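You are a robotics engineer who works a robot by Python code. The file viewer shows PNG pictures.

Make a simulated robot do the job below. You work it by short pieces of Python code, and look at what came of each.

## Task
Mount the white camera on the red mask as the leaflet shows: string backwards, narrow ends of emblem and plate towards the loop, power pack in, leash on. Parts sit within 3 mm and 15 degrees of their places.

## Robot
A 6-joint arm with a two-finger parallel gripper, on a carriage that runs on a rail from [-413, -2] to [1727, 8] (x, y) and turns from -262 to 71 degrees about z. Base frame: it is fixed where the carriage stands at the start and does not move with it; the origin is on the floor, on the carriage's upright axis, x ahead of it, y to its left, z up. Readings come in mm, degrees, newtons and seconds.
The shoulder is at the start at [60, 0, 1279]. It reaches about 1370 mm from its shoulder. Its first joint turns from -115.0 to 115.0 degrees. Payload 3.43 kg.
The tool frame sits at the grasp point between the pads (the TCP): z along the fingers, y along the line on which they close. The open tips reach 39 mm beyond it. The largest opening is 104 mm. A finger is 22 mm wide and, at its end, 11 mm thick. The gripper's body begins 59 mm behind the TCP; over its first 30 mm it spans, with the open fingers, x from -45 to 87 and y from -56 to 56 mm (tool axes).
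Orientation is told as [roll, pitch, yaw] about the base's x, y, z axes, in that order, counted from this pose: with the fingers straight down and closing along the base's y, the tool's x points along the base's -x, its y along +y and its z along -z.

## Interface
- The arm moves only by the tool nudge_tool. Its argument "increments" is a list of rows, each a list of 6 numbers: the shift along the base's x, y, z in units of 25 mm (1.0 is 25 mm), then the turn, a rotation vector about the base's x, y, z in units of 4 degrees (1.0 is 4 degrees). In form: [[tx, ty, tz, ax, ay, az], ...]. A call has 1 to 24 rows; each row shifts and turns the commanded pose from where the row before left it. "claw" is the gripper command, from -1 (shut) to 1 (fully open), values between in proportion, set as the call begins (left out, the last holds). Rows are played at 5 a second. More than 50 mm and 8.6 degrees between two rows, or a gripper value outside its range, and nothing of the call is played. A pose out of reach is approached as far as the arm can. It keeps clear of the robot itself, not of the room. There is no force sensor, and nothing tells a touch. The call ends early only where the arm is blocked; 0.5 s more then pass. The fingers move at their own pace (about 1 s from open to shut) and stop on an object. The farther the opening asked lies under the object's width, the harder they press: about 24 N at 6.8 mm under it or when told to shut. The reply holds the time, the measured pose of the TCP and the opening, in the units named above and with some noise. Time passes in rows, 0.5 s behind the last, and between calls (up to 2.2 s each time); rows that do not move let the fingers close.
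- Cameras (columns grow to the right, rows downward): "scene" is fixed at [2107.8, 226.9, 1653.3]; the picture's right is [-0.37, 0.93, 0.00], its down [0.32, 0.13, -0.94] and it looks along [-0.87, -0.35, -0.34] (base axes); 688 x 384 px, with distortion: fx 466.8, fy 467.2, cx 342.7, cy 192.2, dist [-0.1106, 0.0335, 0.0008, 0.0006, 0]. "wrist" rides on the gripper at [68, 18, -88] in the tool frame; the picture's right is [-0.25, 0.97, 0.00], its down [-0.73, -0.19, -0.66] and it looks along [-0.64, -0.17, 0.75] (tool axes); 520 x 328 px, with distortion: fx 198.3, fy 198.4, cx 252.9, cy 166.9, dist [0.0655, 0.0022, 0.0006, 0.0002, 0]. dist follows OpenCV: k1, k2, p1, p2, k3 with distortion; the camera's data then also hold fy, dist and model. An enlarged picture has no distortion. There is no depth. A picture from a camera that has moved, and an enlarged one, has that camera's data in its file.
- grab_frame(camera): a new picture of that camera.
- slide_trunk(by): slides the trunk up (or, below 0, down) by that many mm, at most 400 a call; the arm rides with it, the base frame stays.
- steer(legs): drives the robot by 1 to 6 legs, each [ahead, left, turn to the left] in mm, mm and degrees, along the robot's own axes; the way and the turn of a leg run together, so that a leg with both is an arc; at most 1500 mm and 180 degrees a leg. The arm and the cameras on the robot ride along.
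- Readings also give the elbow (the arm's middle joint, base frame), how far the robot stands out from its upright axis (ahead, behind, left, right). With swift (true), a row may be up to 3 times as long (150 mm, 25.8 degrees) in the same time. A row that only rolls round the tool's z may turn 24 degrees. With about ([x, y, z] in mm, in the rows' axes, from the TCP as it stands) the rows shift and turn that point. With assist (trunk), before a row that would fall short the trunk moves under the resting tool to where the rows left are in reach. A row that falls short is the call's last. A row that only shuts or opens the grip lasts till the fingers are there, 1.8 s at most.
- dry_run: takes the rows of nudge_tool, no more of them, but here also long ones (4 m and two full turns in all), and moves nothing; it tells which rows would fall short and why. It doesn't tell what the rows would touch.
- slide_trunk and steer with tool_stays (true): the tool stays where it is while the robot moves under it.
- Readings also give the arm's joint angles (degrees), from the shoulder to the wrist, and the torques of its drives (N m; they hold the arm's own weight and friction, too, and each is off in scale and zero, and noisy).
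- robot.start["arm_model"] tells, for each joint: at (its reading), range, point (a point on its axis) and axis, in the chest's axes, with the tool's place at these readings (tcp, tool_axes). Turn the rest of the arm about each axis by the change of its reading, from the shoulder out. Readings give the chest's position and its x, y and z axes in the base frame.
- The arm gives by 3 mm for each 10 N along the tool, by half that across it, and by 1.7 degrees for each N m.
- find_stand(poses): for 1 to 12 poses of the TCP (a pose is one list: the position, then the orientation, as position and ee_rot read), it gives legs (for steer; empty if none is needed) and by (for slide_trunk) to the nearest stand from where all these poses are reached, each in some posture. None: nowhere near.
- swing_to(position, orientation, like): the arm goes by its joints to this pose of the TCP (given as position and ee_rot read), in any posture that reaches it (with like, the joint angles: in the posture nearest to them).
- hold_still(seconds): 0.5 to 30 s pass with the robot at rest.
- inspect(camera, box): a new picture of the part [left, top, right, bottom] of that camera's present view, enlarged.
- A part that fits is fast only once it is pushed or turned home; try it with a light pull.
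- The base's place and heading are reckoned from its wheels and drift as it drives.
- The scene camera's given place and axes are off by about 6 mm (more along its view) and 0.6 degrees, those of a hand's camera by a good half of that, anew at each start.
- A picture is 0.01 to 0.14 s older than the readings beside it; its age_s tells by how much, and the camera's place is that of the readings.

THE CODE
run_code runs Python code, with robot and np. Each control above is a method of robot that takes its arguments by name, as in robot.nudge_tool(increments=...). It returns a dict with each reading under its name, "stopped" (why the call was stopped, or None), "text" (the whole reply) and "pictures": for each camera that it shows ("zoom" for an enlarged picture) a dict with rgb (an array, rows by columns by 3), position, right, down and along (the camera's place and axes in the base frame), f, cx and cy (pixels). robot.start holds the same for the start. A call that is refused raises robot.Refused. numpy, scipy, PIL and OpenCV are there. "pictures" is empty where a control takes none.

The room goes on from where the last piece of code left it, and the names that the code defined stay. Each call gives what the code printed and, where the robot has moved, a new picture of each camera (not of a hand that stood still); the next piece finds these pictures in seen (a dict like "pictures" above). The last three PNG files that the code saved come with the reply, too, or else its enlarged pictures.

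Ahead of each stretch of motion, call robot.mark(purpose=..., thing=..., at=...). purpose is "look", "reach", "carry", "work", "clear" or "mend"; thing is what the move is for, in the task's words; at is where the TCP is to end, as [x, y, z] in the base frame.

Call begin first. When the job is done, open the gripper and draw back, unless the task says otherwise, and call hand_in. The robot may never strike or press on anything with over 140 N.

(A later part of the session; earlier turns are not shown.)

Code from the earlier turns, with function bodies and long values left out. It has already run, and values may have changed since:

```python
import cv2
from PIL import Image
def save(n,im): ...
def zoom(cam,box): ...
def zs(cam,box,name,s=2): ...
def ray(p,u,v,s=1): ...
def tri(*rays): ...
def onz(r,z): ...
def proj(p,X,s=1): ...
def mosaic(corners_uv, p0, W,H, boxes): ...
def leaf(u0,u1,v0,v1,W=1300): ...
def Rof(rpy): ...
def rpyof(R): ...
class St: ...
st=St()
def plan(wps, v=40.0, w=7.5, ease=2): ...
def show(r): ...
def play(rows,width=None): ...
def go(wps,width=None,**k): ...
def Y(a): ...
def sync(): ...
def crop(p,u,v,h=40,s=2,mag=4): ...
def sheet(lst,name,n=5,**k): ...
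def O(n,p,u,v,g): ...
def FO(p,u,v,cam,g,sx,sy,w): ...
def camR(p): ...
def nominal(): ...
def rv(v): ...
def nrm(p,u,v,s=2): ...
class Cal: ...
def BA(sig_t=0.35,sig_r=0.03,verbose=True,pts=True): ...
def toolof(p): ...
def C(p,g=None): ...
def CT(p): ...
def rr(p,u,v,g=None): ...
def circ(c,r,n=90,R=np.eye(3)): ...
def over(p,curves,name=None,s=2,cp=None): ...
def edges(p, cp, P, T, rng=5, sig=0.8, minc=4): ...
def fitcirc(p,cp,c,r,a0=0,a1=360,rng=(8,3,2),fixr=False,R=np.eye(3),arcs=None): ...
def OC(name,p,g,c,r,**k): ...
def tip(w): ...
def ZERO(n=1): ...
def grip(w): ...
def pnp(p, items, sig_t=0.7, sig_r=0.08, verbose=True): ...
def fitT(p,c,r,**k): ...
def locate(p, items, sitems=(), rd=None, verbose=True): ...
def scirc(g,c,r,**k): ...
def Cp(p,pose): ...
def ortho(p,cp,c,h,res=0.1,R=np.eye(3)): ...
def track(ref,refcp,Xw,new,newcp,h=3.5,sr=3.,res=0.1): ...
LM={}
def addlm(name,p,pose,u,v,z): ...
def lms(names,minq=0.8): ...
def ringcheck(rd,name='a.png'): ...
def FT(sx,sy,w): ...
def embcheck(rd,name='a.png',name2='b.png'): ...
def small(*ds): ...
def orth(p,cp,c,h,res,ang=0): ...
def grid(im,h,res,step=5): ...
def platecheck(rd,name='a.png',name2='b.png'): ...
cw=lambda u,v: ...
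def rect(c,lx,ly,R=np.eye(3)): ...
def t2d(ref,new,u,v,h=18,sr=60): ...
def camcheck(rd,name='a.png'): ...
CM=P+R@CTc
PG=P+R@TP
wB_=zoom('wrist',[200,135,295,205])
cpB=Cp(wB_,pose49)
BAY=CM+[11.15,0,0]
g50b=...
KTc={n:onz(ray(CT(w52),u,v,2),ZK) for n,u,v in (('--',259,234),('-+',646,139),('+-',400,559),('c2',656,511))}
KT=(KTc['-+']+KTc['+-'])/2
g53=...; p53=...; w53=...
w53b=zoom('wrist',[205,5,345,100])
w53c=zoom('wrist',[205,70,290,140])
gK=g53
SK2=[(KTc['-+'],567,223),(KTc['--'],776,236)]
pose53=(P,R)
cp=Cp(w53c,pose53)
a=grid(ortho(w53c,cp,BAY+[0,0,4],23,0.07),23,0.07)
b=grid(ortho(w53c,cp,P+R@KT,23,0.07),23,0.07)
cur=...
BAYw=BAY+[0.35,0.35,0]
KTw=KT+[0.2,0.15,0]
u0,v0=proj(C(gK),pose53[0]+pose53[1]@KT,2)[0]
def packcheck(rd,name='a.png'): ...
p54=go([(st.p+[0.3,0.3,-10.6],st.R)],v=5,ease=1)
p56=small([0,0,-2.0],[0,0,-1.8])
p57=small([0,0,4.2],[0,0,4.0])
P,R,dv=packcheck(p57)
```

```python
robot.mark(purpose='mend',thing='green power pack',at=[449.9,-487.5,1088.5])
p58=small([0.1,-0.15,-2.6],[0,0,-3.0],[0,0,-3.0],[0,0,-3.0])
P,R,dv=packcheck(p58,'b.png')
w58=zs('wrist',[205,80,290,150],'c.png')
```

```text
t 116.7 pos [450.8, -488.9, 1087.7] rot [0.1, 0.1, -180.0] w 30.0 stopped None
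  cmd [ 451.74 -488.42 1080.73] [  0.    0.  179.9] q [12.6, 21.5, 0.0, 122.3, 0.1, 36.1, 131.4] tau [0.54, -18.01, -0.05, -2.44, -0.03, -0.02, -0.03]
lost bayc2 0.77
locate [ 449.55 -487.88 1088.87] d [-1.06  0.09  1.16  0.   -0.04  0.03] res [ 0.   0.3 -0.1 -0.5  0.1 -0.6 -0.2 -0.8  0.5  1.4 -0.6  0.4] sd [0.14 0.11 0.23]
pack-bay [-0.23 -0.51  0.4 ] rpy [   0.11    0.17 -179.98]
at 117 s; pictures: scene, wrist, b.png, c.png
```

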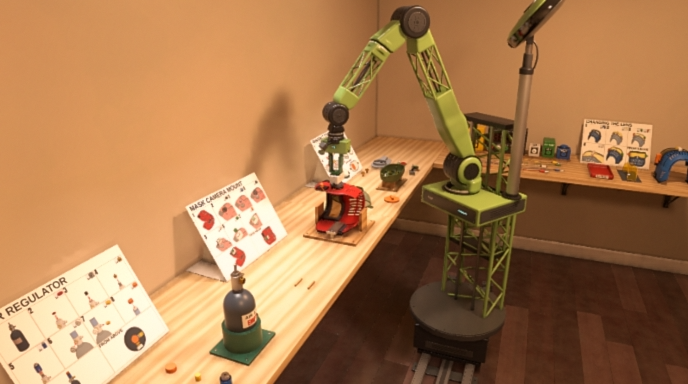

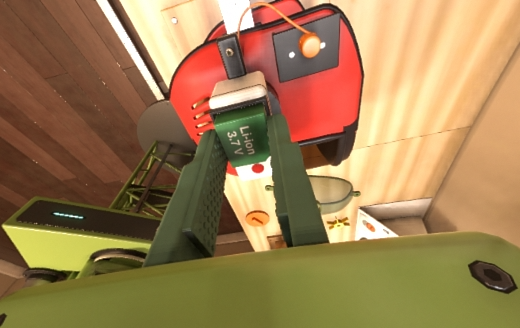

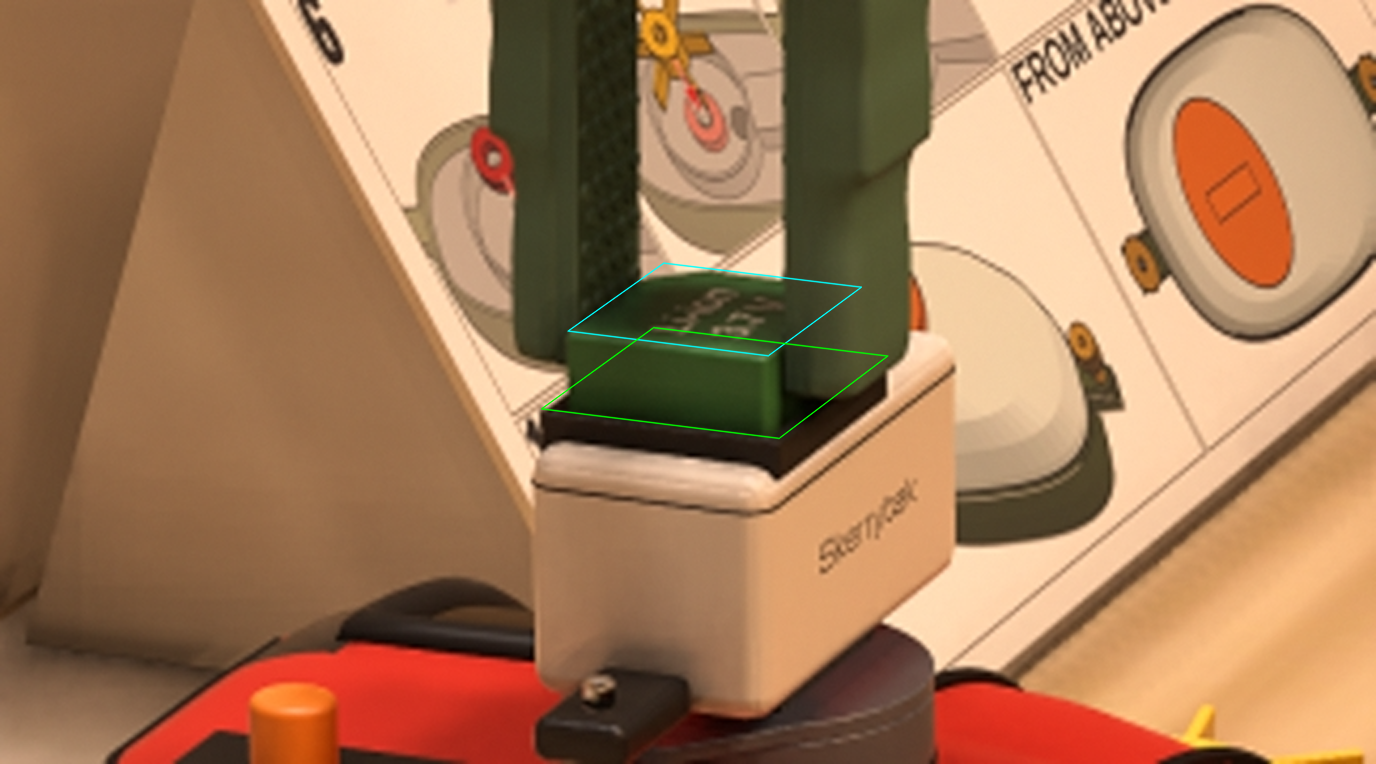

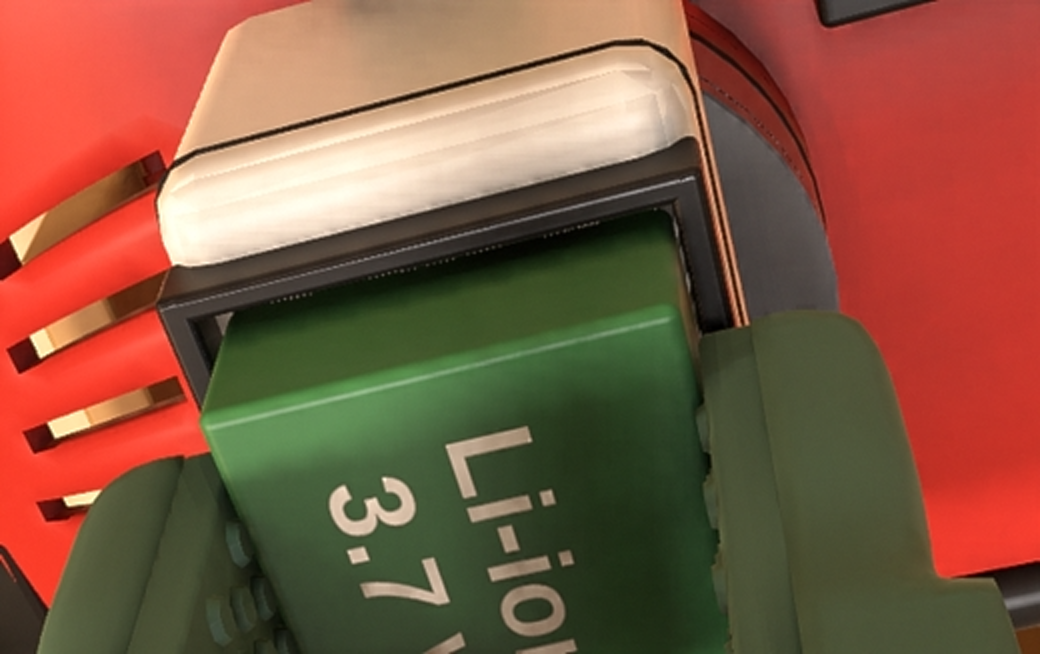

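```python
robot.mark(purpose='work',thing='green power pack',at=[449.6,-487.8,1089])
p59=small([0,0,4.0],[0,0,4.0],[0,0,3.2])
P,R,dv=packcheck(p59)
```

```text
t 117.7 pos [450.3, -488.2, 1091.4] rot [0.0, 0.1, -180.0] w 30.0 stopped None
  cmd [ 451.74 -488.42 1091.93] [  0.    0.  179.9] q [12.6, 21.2, 0.0, 122.1, 0.1, 36.6, 131.3] tau [0.07, -27.03, 0.01, -7.88, -0.03, 0.08, 0.02]
lost bayc2 0.79
locate [ 449.54 -487.84 1091.65] d [-0.52 -0.15  0.01 -0.02 -0.02  0.02] res [ 0.   0.3  0.1 -0.2  0.  -0.1  0.3 -0.6  0.2  0.5 -1.  -0.2] sd [0.14 0.11 0.23]
pack-bay [-0.26 -0.41  3.18] rpy [   0.02    0.15 -179.99]
at 118 s; pictures: scene, wrist, a.png
```

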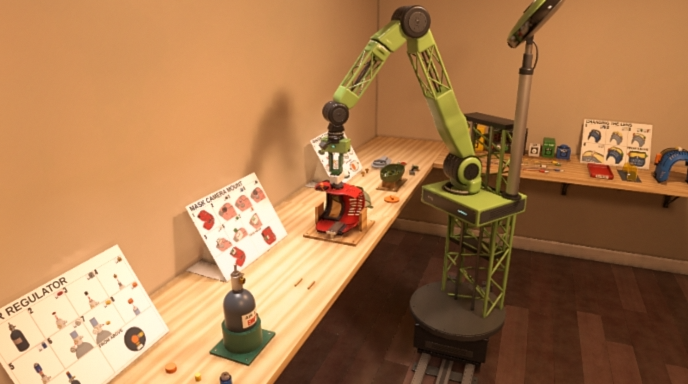

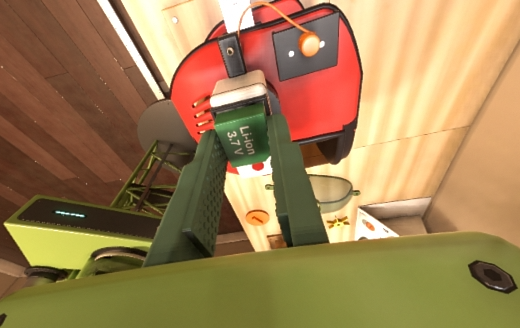

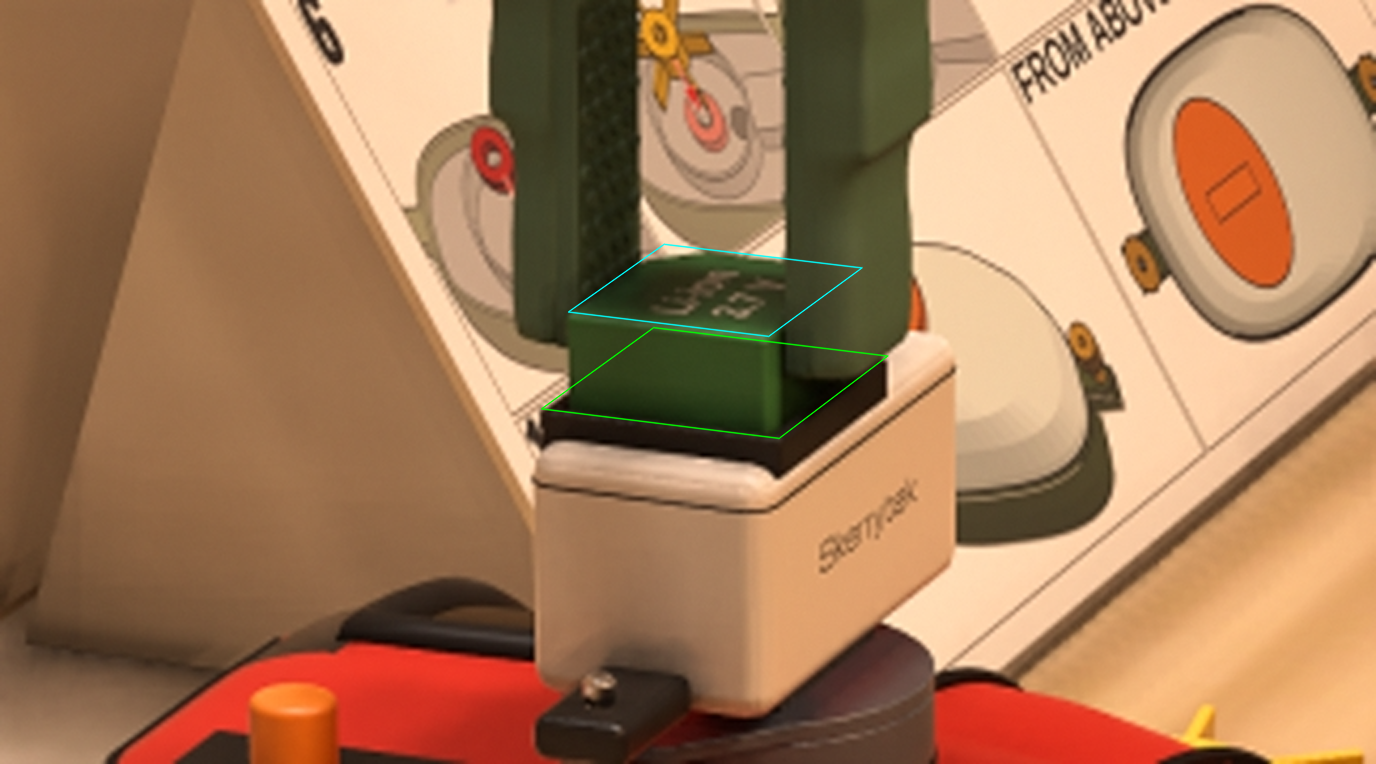

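```python
import os,glob
fs=sorted(glob.glob('*_zoom.png'),key=os.path.getmtime); print(len(fs),fs[-50:])
sc=[f for f in fs[-60:] if Image.open(f).size==(688,382)]; print(sc)
ims=[{'rgb':np.array(Image.open(f).convert('RGB'))} for f in sc]
def sub(ref,new,u,v,hx,hy,sr=25):
    s=4; a=cv2.resize(ref['rgb'],None,fx=s,fy=s,interpolation=cv2.INTER_CUBIC).astype(np.float32); b=cv2.resize(new['rgb'],None,fx=s,fy=s,interpolation=cv2.INTER_CUBIC).astype(np.float32)
    u,v,hx,hy,sr=[2*q for q in (u,v,hx,hy,sr)]
    m=cv2.matchTemplate(b[v-hy-sr:v+hy+sr,u-hx-sr:u+hx+sr],a[v-hy:v+hy,u-hx:u+hx],cv2.TM_CCOEFF_NORMED); iy,ix=np.unravel_index(m.argmax(),m.shape)
    return np.array([(ix-sr)/2/7.15,(iy-sr)/2/6.75,m.max()])
if len(ims)>=5:
    ref=ims[-5]
    for f,im in zip(sc[-5:],ims[-5:]): print(f,'pack',sub(ref,im,700,330,90,35,30),'camera',sub(ref,im,760,490,90,40,8),'finger',sub(ref,im,870,170,50,30,30))
```

```text
0 []
[]
at 118 s; pictures: none, as the robot has not moved
```

```python
hist=[]
def snap(tag,rd):
    g=zoom('scene',[320,162,350,184]); w=zoom('wrist',[205,80,290,150]); hist.append((tag,g,w))
    a=sub(hist[0][1],g,700,320,90,35,40); b=sub(hist[0][1],g,760,490,90,40,8); f=sub(hist[0][1],g,870,160,50,30,40)
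    print(tag,'pack',a,'camera',b,'finger',f,'pack rel camera %.2f'%(3.18-(a[1]-b[1])),'force %.1f'%((rd['joint torques'][1]+27.1)/0.6))
snap('up',p59)
robot.mark(purpose='mend',thing='green power pack',at=[449.7,-487.7,1088.8])
p60=small([0.1,0.1,-3.0],[0,0,-2.8]); snap('light',p60)
p61=small([0,0,-3.5],[0,0,-3.5],[0,0,-3.0]); snap('firm',p61)
save('a.png',cv2.resize(hist[-1][1]['rgb'],None,fx=2,fy=2,interpolation=cv2.INTER_CUBIC))
save('b.png',np.hstack([h[2]['rgb'] for h in hist]))
```

```text
up pack [0. 0. 1.] camera [0. 0. 1.] finger [0. 0. 1.] pack rel camera 3.18 force 0.1
t 118.3 pos [450.3, -487.0, 1089.3] rot [0.3, 0.2, -179.8] w 30.0 stopped None
  cmd [ 451.84 -488.32 1086.13] [  0.    0.  179.9] q [12.5, 21.4, 0.0, 122.4, 0.0, 35.9, 131.4] tau [-0.37, -23.07, 0.11, -5.09, -0.02, 0.66, 0.02]
light pack [0.07 2.52 0.98] camera [0.14 0.15 0.99] finger [0.14 2.74 1.  ] pack rel camera 0.81 force 6.7
t 119.2 pos [451.0, -488.5, 1084.9] rot [0.2, 0.3, -179.8] w 30.0 stopped None
  cmd [ 451.84 -488.32 1076.13] [  0.    0.  179.9] q [12.6, 21.7, 0.0, 122.4, 0.1, 35.6, 131.3] tau [0.41, -16.86, 0.23, -2.1, 0.02, -0.32, -0.04]
firm pack [-0.21  2.96  0.96] camera [-0.14  0.22  0.98] finger [0.14 5.93 1.  ] pack rel camera 0.44 force 17.1
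at 119 s; pictures: scene, wrist, a.png, b.png
```

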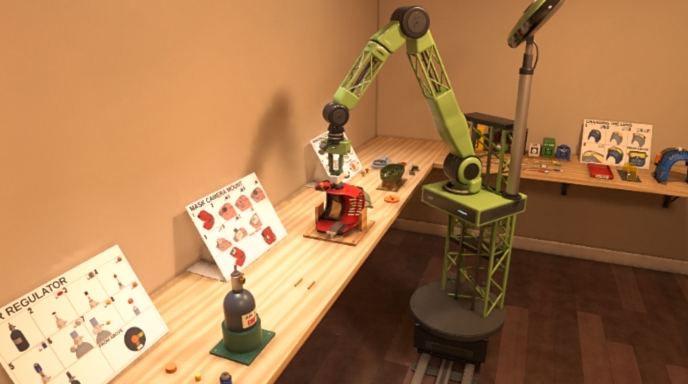

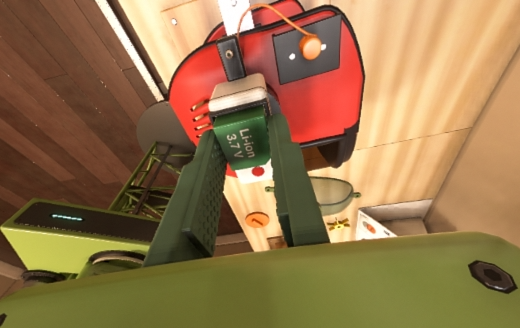

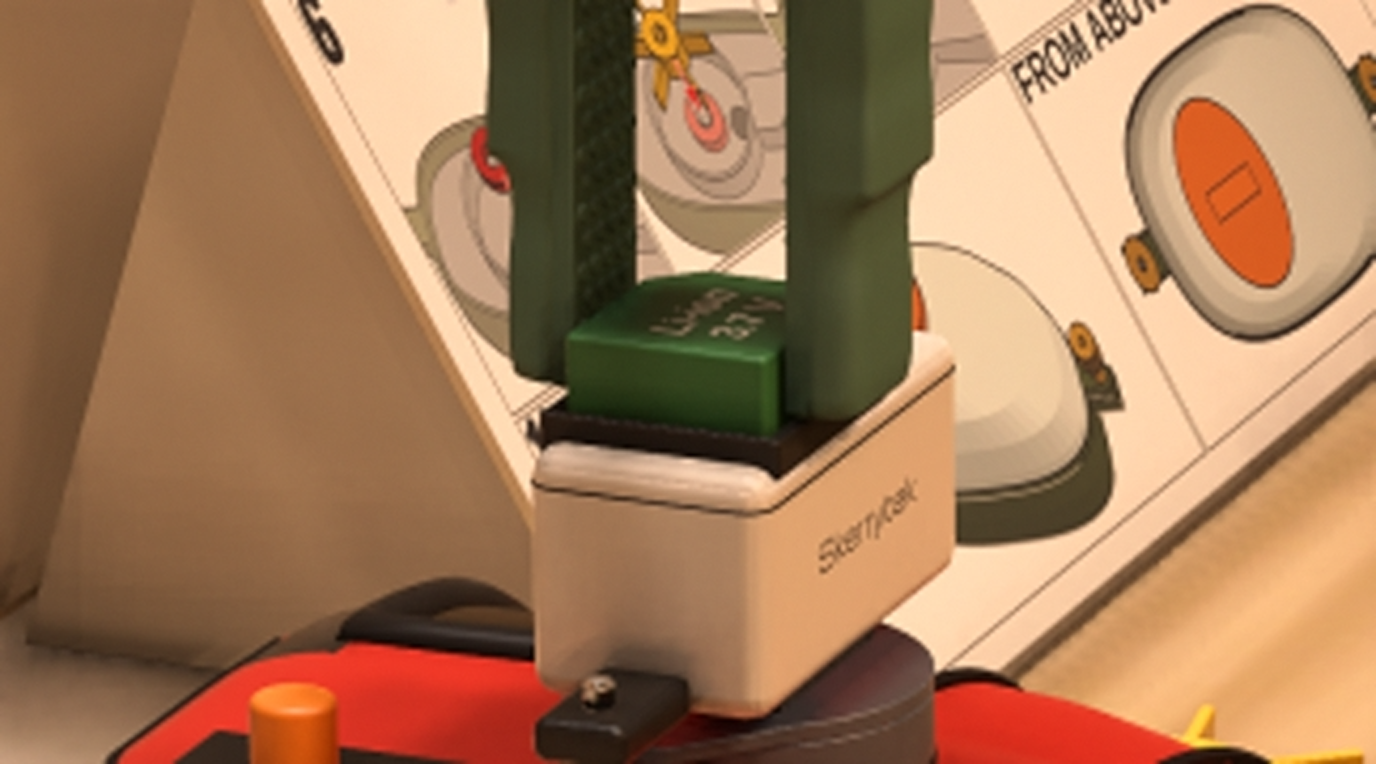

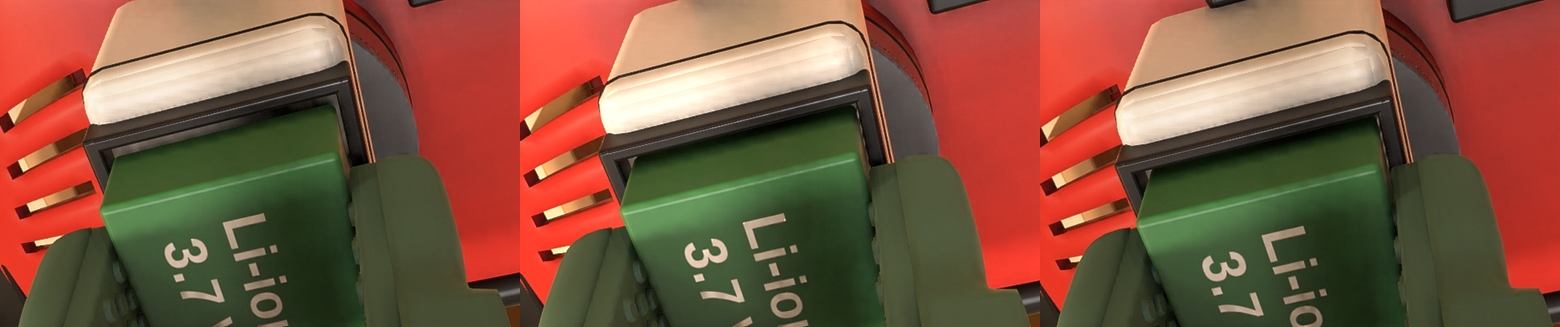

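```python
robot.mark(purpose='work',thing='green power pack',at=[449.7,-487.7,1086])
p62=small([0,0,5.0],[0,0,4.9]); snap('neutral',p62)
p63=small([0,0,1.4]); snap('pull',p63)
```

```text
t 120.1 pos [450.1, -487.9, 1085.1] rot [0.1, 0.1, -179.8] w 30.0 stopped None
  cmd [ 451.84 -488.32 1086.03] [  0.    0.  179.9] q [12.5, 21.6, 0.0, 122.5, 0.1, 35.8, 131.4] tau [0.38, -27.02, 0.2, -7.56, 0.11, 0.13, -0.04]
neutral pack [0.56 2.52 0.99] camera [0.   0.07 0.99] finger [0.56 5.78 1.  ] pack rel camera 0.74 force 0.1
t 120.6 pos [451.2, -485.7, 1087.4] rot [0.0, 0.1, -179.8] w 30.0 stopped None
  cmd [ 451.84 -488.32 1087.43] [  0.    0.  179.9] q [12.5, 21.4, 0.0, 122.3, 0.1, 36.1, 131.4] tau [0.52, -27.4, 0.11, -7.71, -0.06, -0.07, 0.03]
pull pack [0.63 0.22 0.95] camera [0. 0. 1.] finger [0.63 3.48 1.  ] pack rel camera 2.96 force -0.5
at 121 s; pictures: scene, wrist, 529_zoom.png, 531_zoom.png, 532_zoom.png
```

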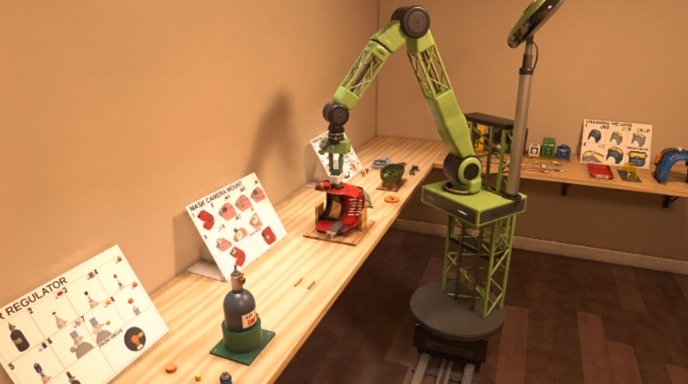

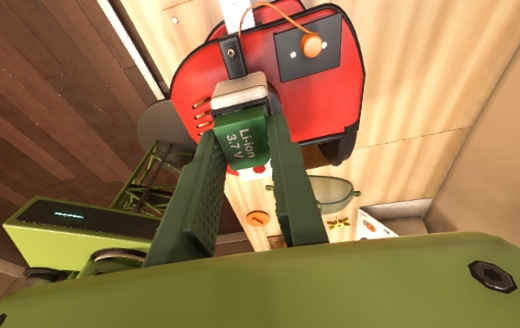

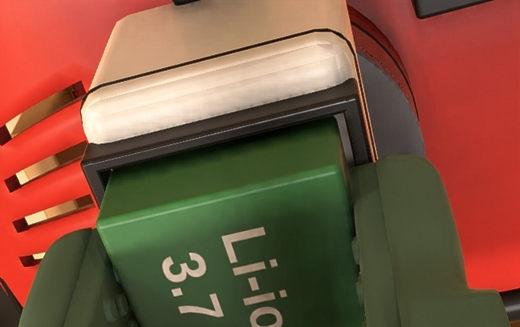

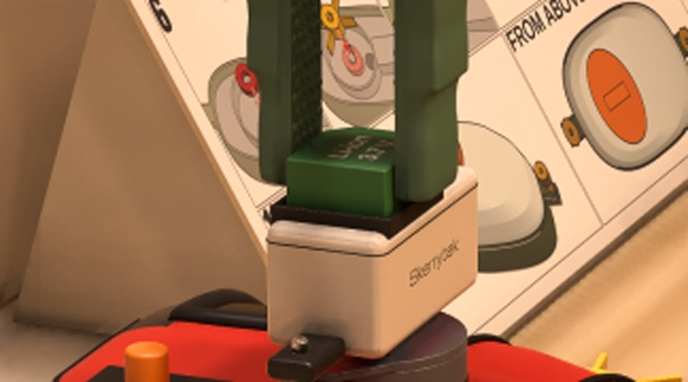

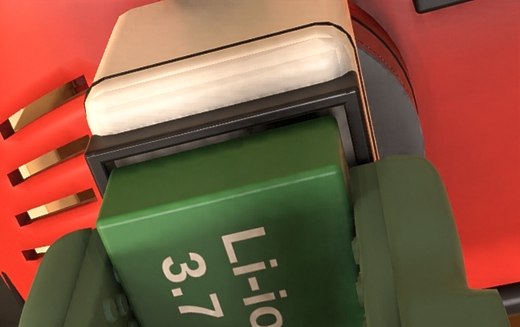

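```python
def lineplane(p,cp,A,B,rng=4):
    t=np.linspace(0,1,40)[:,None]; Pn=np.array(A)*(1-t)+np.array(B)*t; T=np.tile((np.array(B)-A)/np.linalg.norm(np.array(B)-A),(40,1))
    e,n,ok=edges(p,cp,Pn,T,rng,sig=0.6); e=e[ok]
    ds=np.array([ray(cp,u,v)[1] for u,v in e]); return ds
def yz(dsl):
    A=[];b=[]
    for o,ds in dsl:
        s=np.median(ds[:,1]/ds[:,2]); A.append([1,-s]); b.append(o[1]-s*o[2])
    return np.linalg.lstsq(np.array(A),np.array(b),rcond=None)[0]
cs=C(g50b)
fl=[(cpB['position'],lineplane(wB_,cpB,BAY+[-6,-15.6,-0.3],BAY+[14,-15.6,-0.3],5)),(cs['position'],lineplane(g50b,cs,BAY+[-8,-15.6,-0.3],BAY+[5,-15.6,-0.3],4))]
to=[(cpB['position'],lineplane(wB_,cpB,BAY+[3,-17.7,4],BAY+[17,-17.7,4],5)),(cs['position'],lineplane(g50b,cs,BAY+[-15,-17.7,4],BAY+[15,-17.7,4],4))]
print('floor line',yz(fl)-BAY[1:],'top outer',yz(to)-BAY[1:])
print('pins',tri(ray(cpB,*proj(cpB,CM,2)[0],2),rr(g50b,716,92))[0]-CM)
a=over(g50b,[rect(BAY,35.5,31.5),rect(BAY+[0,0,4],39.3,35.4)]); save('a.png',cv2.resize(a[10:260,470:950],None,fx=2.5,fy=2.5))
save('b.png',cv2.resize(zoom('wrist',[208,88,280,125])['rgb'],None,fx=2,fy=2,interpolation=cv2.INTER_CUBIC))
save('c.png',leaf(0.29,0.47,0.46,0.62,1200))
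```

```text
floor line [-15.77  -0.71] top outer [-18.11   3.13]
pins [ 0.1  -0.07 -0.09]
at 121 s; pictures: a.png, b.png, c.png
```

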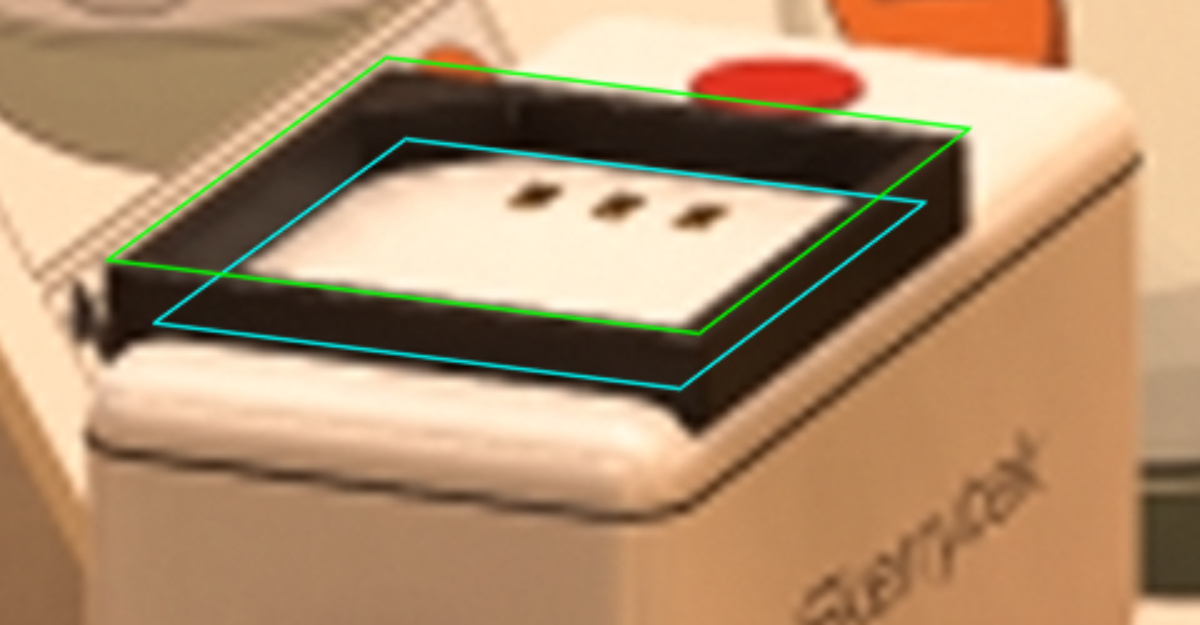

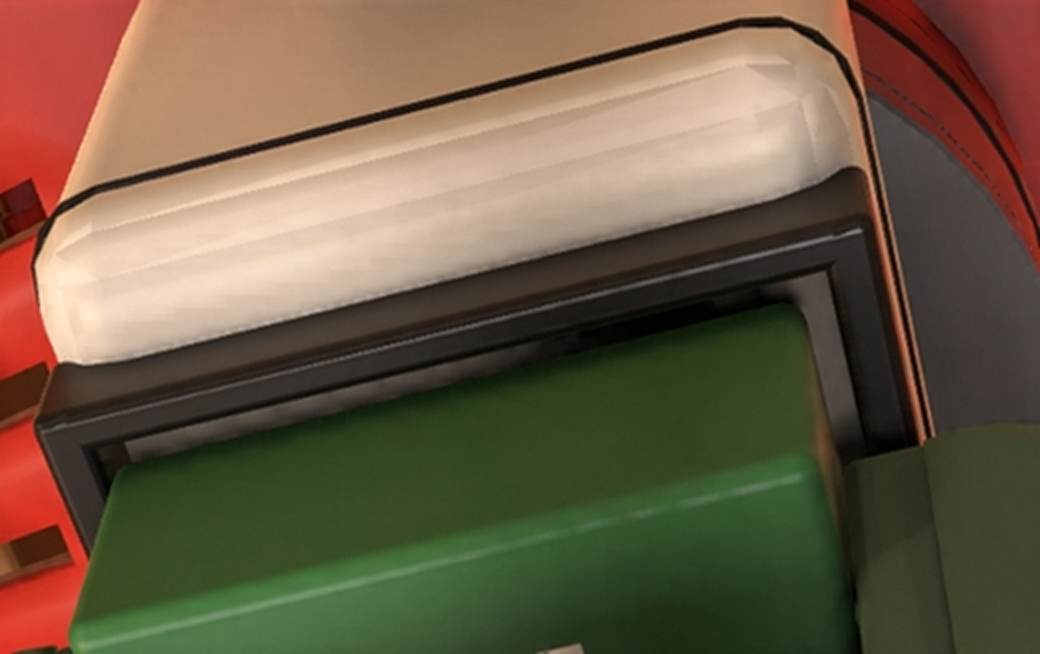

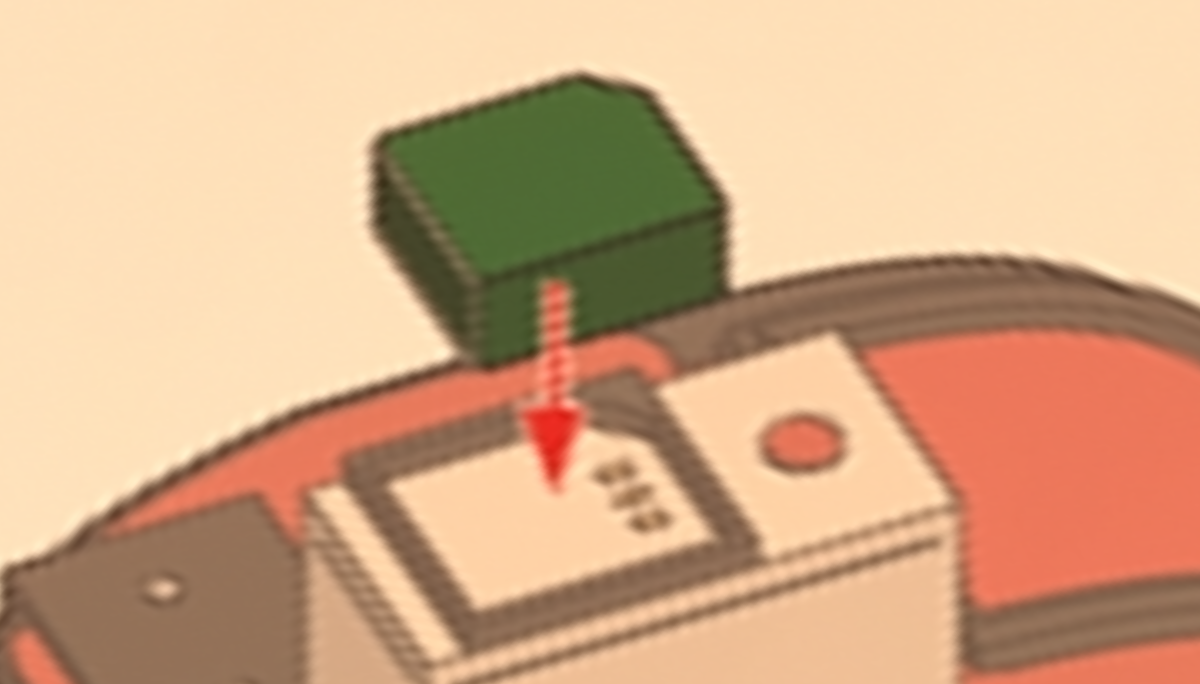

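```python
robot.mark(purpose='mend',thing='green power pack',at=[449.7,-487.7,1089.5])
small([0,0,-1.9])
play(ZERO(1)+plan([(st.p+[-0.5,-0.8,15],st.R)],v=10,ease=1),width=34.5)
snap('free',st.last)
p64=play(ZERO(1)+plan([(st.p+[0,0,-10],st.R)],v=7,ease=1),width=2)
print('tips',p64['position'][2]-tip(p64['gripper_width']))
p65=small([0,0,-4],[0,0,-4],[0,0,-4],[0,0,-4],[0,0,-4]); snap('press',p65)
save('a.png',cv2.resize(hist[-2][1]['rgb'],None,fx=2,fy=2,interpolation=cv2.INTER_CUBIC))
save('b.png',cv2.resize(hist[-1][1]['rgb'],None,fx=2,fy=2,interpolation=cv2.INTER_CUBIC))
save('c.png',cv2.resize(hist[-2][2]['rgb'],None,fx=2,fy=2,interpolation=cv2.INTER_CUBIC))
```

```text
t 121.1 pos [450.3, -487.9, 1085.8] rot [0.0, 0.1, -179.8] w 30.0 stopped None
  cmd [ 451.84 -488.32 1085.53] [  0.    0.  179.9] q [12.5, 21.6, 0.0, 122.4, 0.1, 35.9, 131.4] tau [0.22, -27.72, -0.08, -7.51, 0.02, -0.04, 0.02]
t 122.8 pos [449.0, -489.3, 1100.5] rot [0.1, 0.1, -179.8] w 34.0 stopped None
  cmd [ 451.34 -489.12 1100.53] [  0.    0.  179.9] q [12.7, 20.6, 0.0, 121.6, 0.1, 37.6, 131.2] tau [0.48, -26.75, 0.26, -7.93, 0.01, 0.08, 0.0]
free pack [0.35 2.44 0.95] camera [0. 0. 1.] finger [ 2.24 -5.93  0.95] pack rel camera 0.74 force 0.6
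t 124.4 pos [450.3, -488.8, 1091.2] rot [0.0, 0.1, -179.8] w 0.0 stopped None
  cmd [ 451.34 -489.12 1090.53] [  0.    0.  179.9] q [12.6, 21.3, 0.0, 122.1, 0.1, 36.5, 131.3] tau [0.55, -25.76, 0.18, -6.65, -0.1, 0.25, 0.03]
tips 1071.0
t 125.7 pos [450.6, -488.8, 1091.1] rot [0.2, 0.2, -179.7] w 0.0 stopped None
  cmd [ 451.34 -489.12 1070.53] [  0.    0.  179.9] q [12.6, 21.5, 0.0, 122.0, 0.0, 36.3, 131.4] tau [2.92, -3.04, 0.44, 6.4, -0.64, 0.5, 0.01]
press pack [0.14 2.52 0.44] camera [-0.14  0.3   0.99] finger [ 3.5  -5.93  0.55] pack rel camera 0.96 force 40.1
at 126 s; pictures: scene, wrist, a.png, b.png, c.png
```

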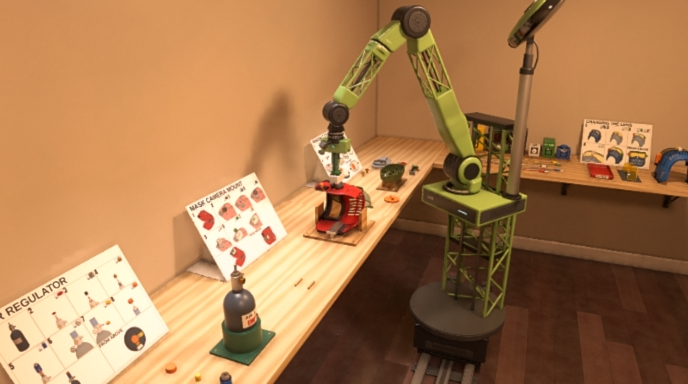

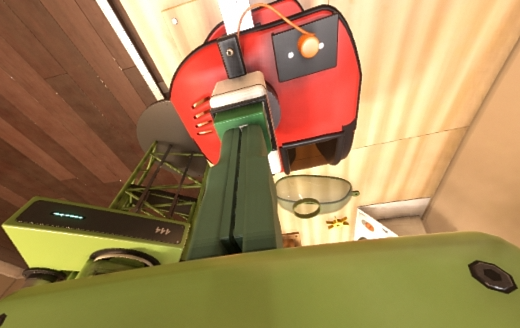

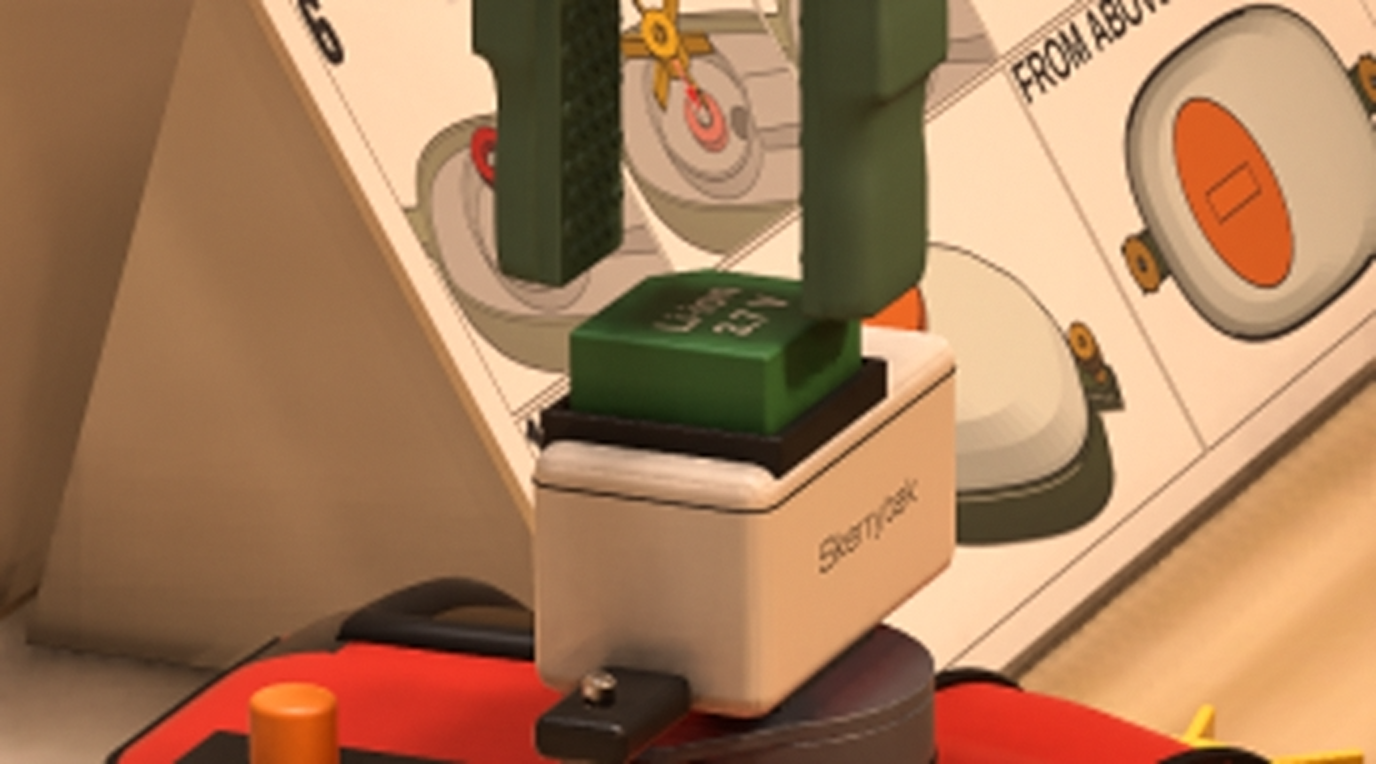

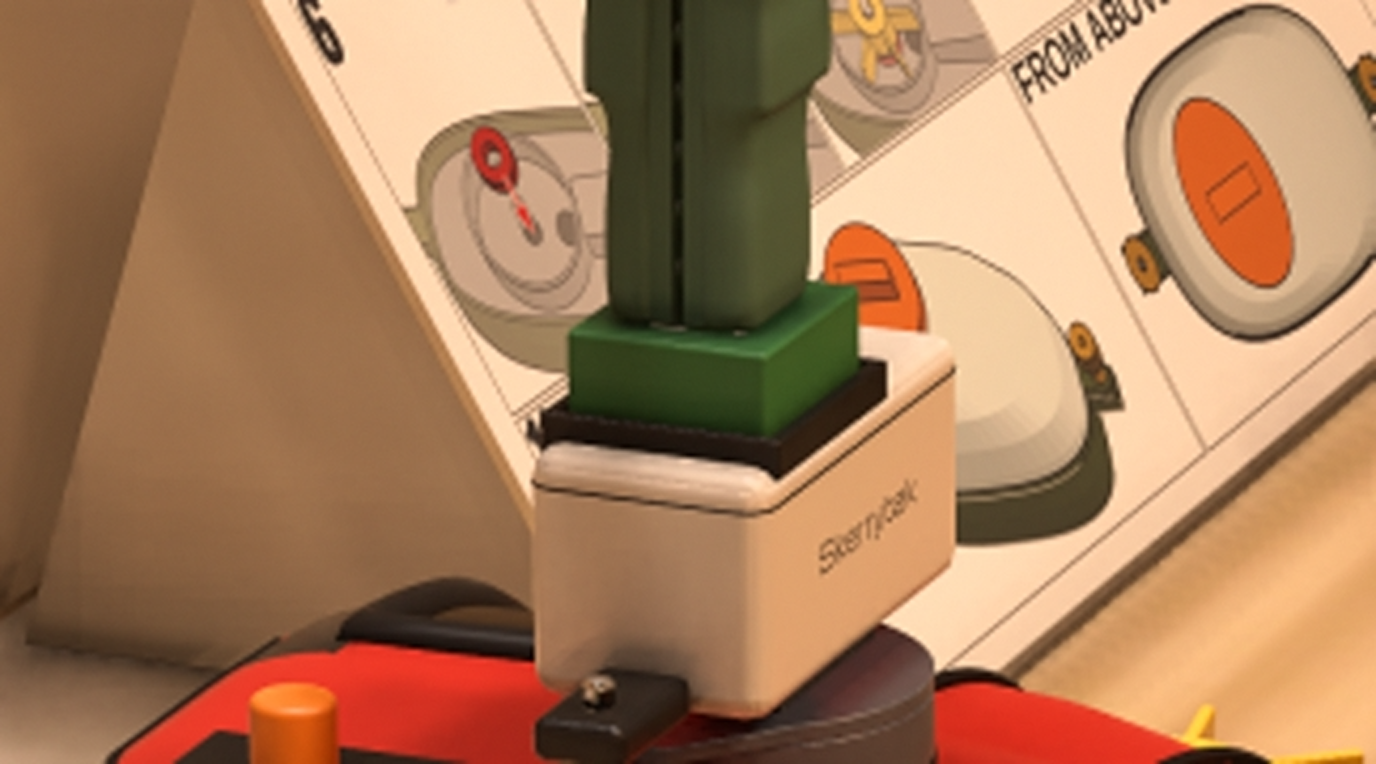

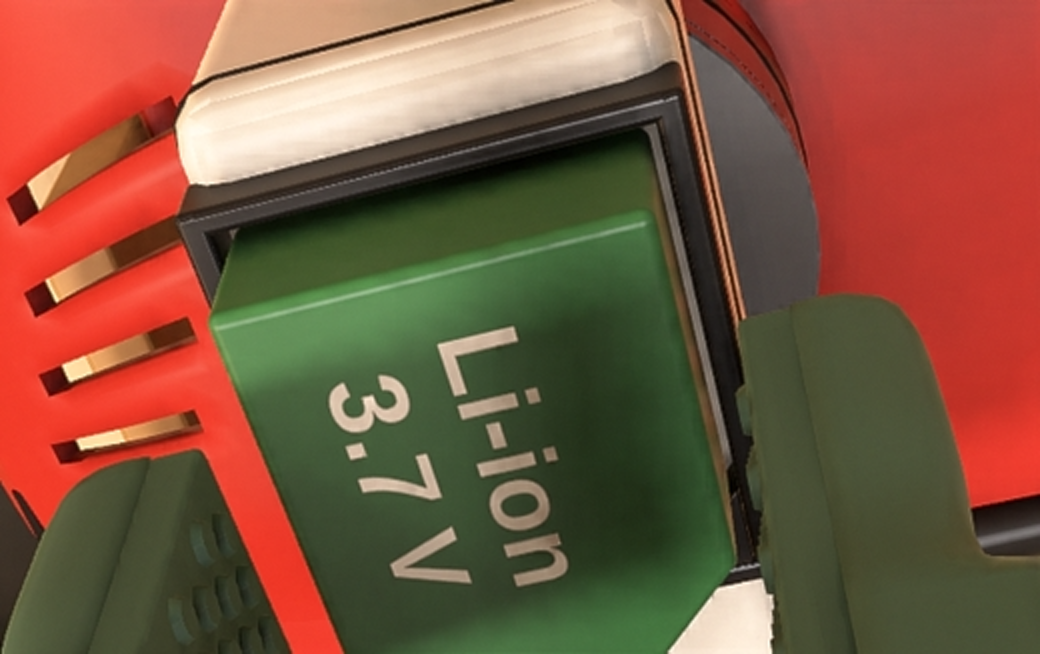

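```python
import inspect as _i
import os,glob,time
print(os.getcwd())
fs=sorted(glob.glob('*.png'),key=os.path.getmtime)
print(fs)
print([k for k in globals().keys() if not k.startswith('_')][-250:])
za=zs('scene',[318,160,358,196],'a.png')
w0=robot.grab_frame(camera='wrist')['pictures']['wrist']
save('b.png',cv2.resize(w0['rgb'],None,fx=2,fy=2,interpolation=cv2.INTER_CUBIC))
```

```text
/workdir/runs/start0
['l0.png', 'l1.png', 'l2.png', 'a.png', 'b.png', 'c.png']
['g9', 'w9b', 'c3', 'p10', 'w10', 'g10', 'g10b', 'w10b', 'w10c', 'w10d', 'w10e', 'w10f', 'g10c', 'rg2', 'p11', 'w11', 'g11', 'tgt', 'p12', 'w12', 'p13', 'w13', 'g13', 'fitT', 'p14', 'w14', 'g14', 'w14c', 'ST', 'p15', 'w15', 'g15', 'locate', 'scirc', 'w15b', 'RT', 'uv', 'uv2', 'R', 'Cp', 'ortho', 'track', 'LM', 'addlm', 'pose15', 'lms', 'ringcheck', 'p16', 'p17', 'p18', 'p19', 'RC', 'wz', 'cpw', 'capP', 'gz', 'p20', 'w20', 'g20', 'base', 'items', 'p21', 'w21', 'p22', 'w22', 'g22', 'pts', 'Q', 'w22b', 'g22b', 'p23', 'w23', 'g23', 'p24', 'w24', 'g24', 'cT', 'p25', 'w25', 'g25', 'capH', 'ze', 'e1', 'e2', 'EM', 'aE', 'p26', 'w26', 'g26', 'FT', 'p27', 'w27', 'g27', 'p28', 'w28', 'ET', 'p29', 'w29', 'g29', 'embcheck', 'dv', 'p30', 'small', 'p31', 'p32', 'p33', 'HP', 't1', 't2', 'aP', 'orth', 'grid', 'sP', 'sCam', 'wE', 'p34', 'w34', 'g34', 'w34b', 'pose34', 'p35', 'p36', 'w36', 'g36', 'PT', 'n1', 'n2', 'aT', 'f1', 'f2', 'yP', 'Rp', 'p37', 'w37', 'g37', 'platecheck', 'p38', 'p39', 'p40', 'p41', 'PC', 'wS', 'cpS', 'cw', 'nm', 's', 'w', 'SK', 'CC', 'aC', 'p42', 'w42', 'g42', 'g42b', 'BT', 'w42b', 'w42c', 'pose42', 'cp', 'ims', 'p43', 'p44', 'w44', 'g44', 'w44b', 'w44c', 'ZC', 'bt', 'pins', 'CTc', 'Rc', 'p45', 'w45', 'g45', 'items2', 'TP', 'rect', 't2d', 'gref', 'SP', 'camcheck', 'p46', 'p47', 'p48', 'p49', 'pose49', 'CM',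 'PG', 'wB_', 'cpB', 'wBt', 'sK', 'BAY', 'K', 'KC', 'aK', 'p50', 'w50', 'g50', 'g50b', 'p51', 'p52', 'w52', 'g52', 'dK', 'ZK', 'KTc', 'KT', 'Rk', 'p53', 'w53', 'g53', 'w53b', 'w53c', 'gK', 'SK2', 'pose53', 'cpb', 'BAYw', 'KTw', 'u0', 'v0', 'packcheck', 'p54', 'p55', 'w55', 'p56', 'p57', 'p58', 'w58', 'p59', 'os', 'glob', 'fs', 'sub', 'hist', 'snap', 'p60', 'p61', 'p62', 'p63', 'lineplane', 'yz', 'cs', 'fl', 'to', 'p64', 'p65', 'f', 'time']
at 126 s; pictures: a.png, b.png
```

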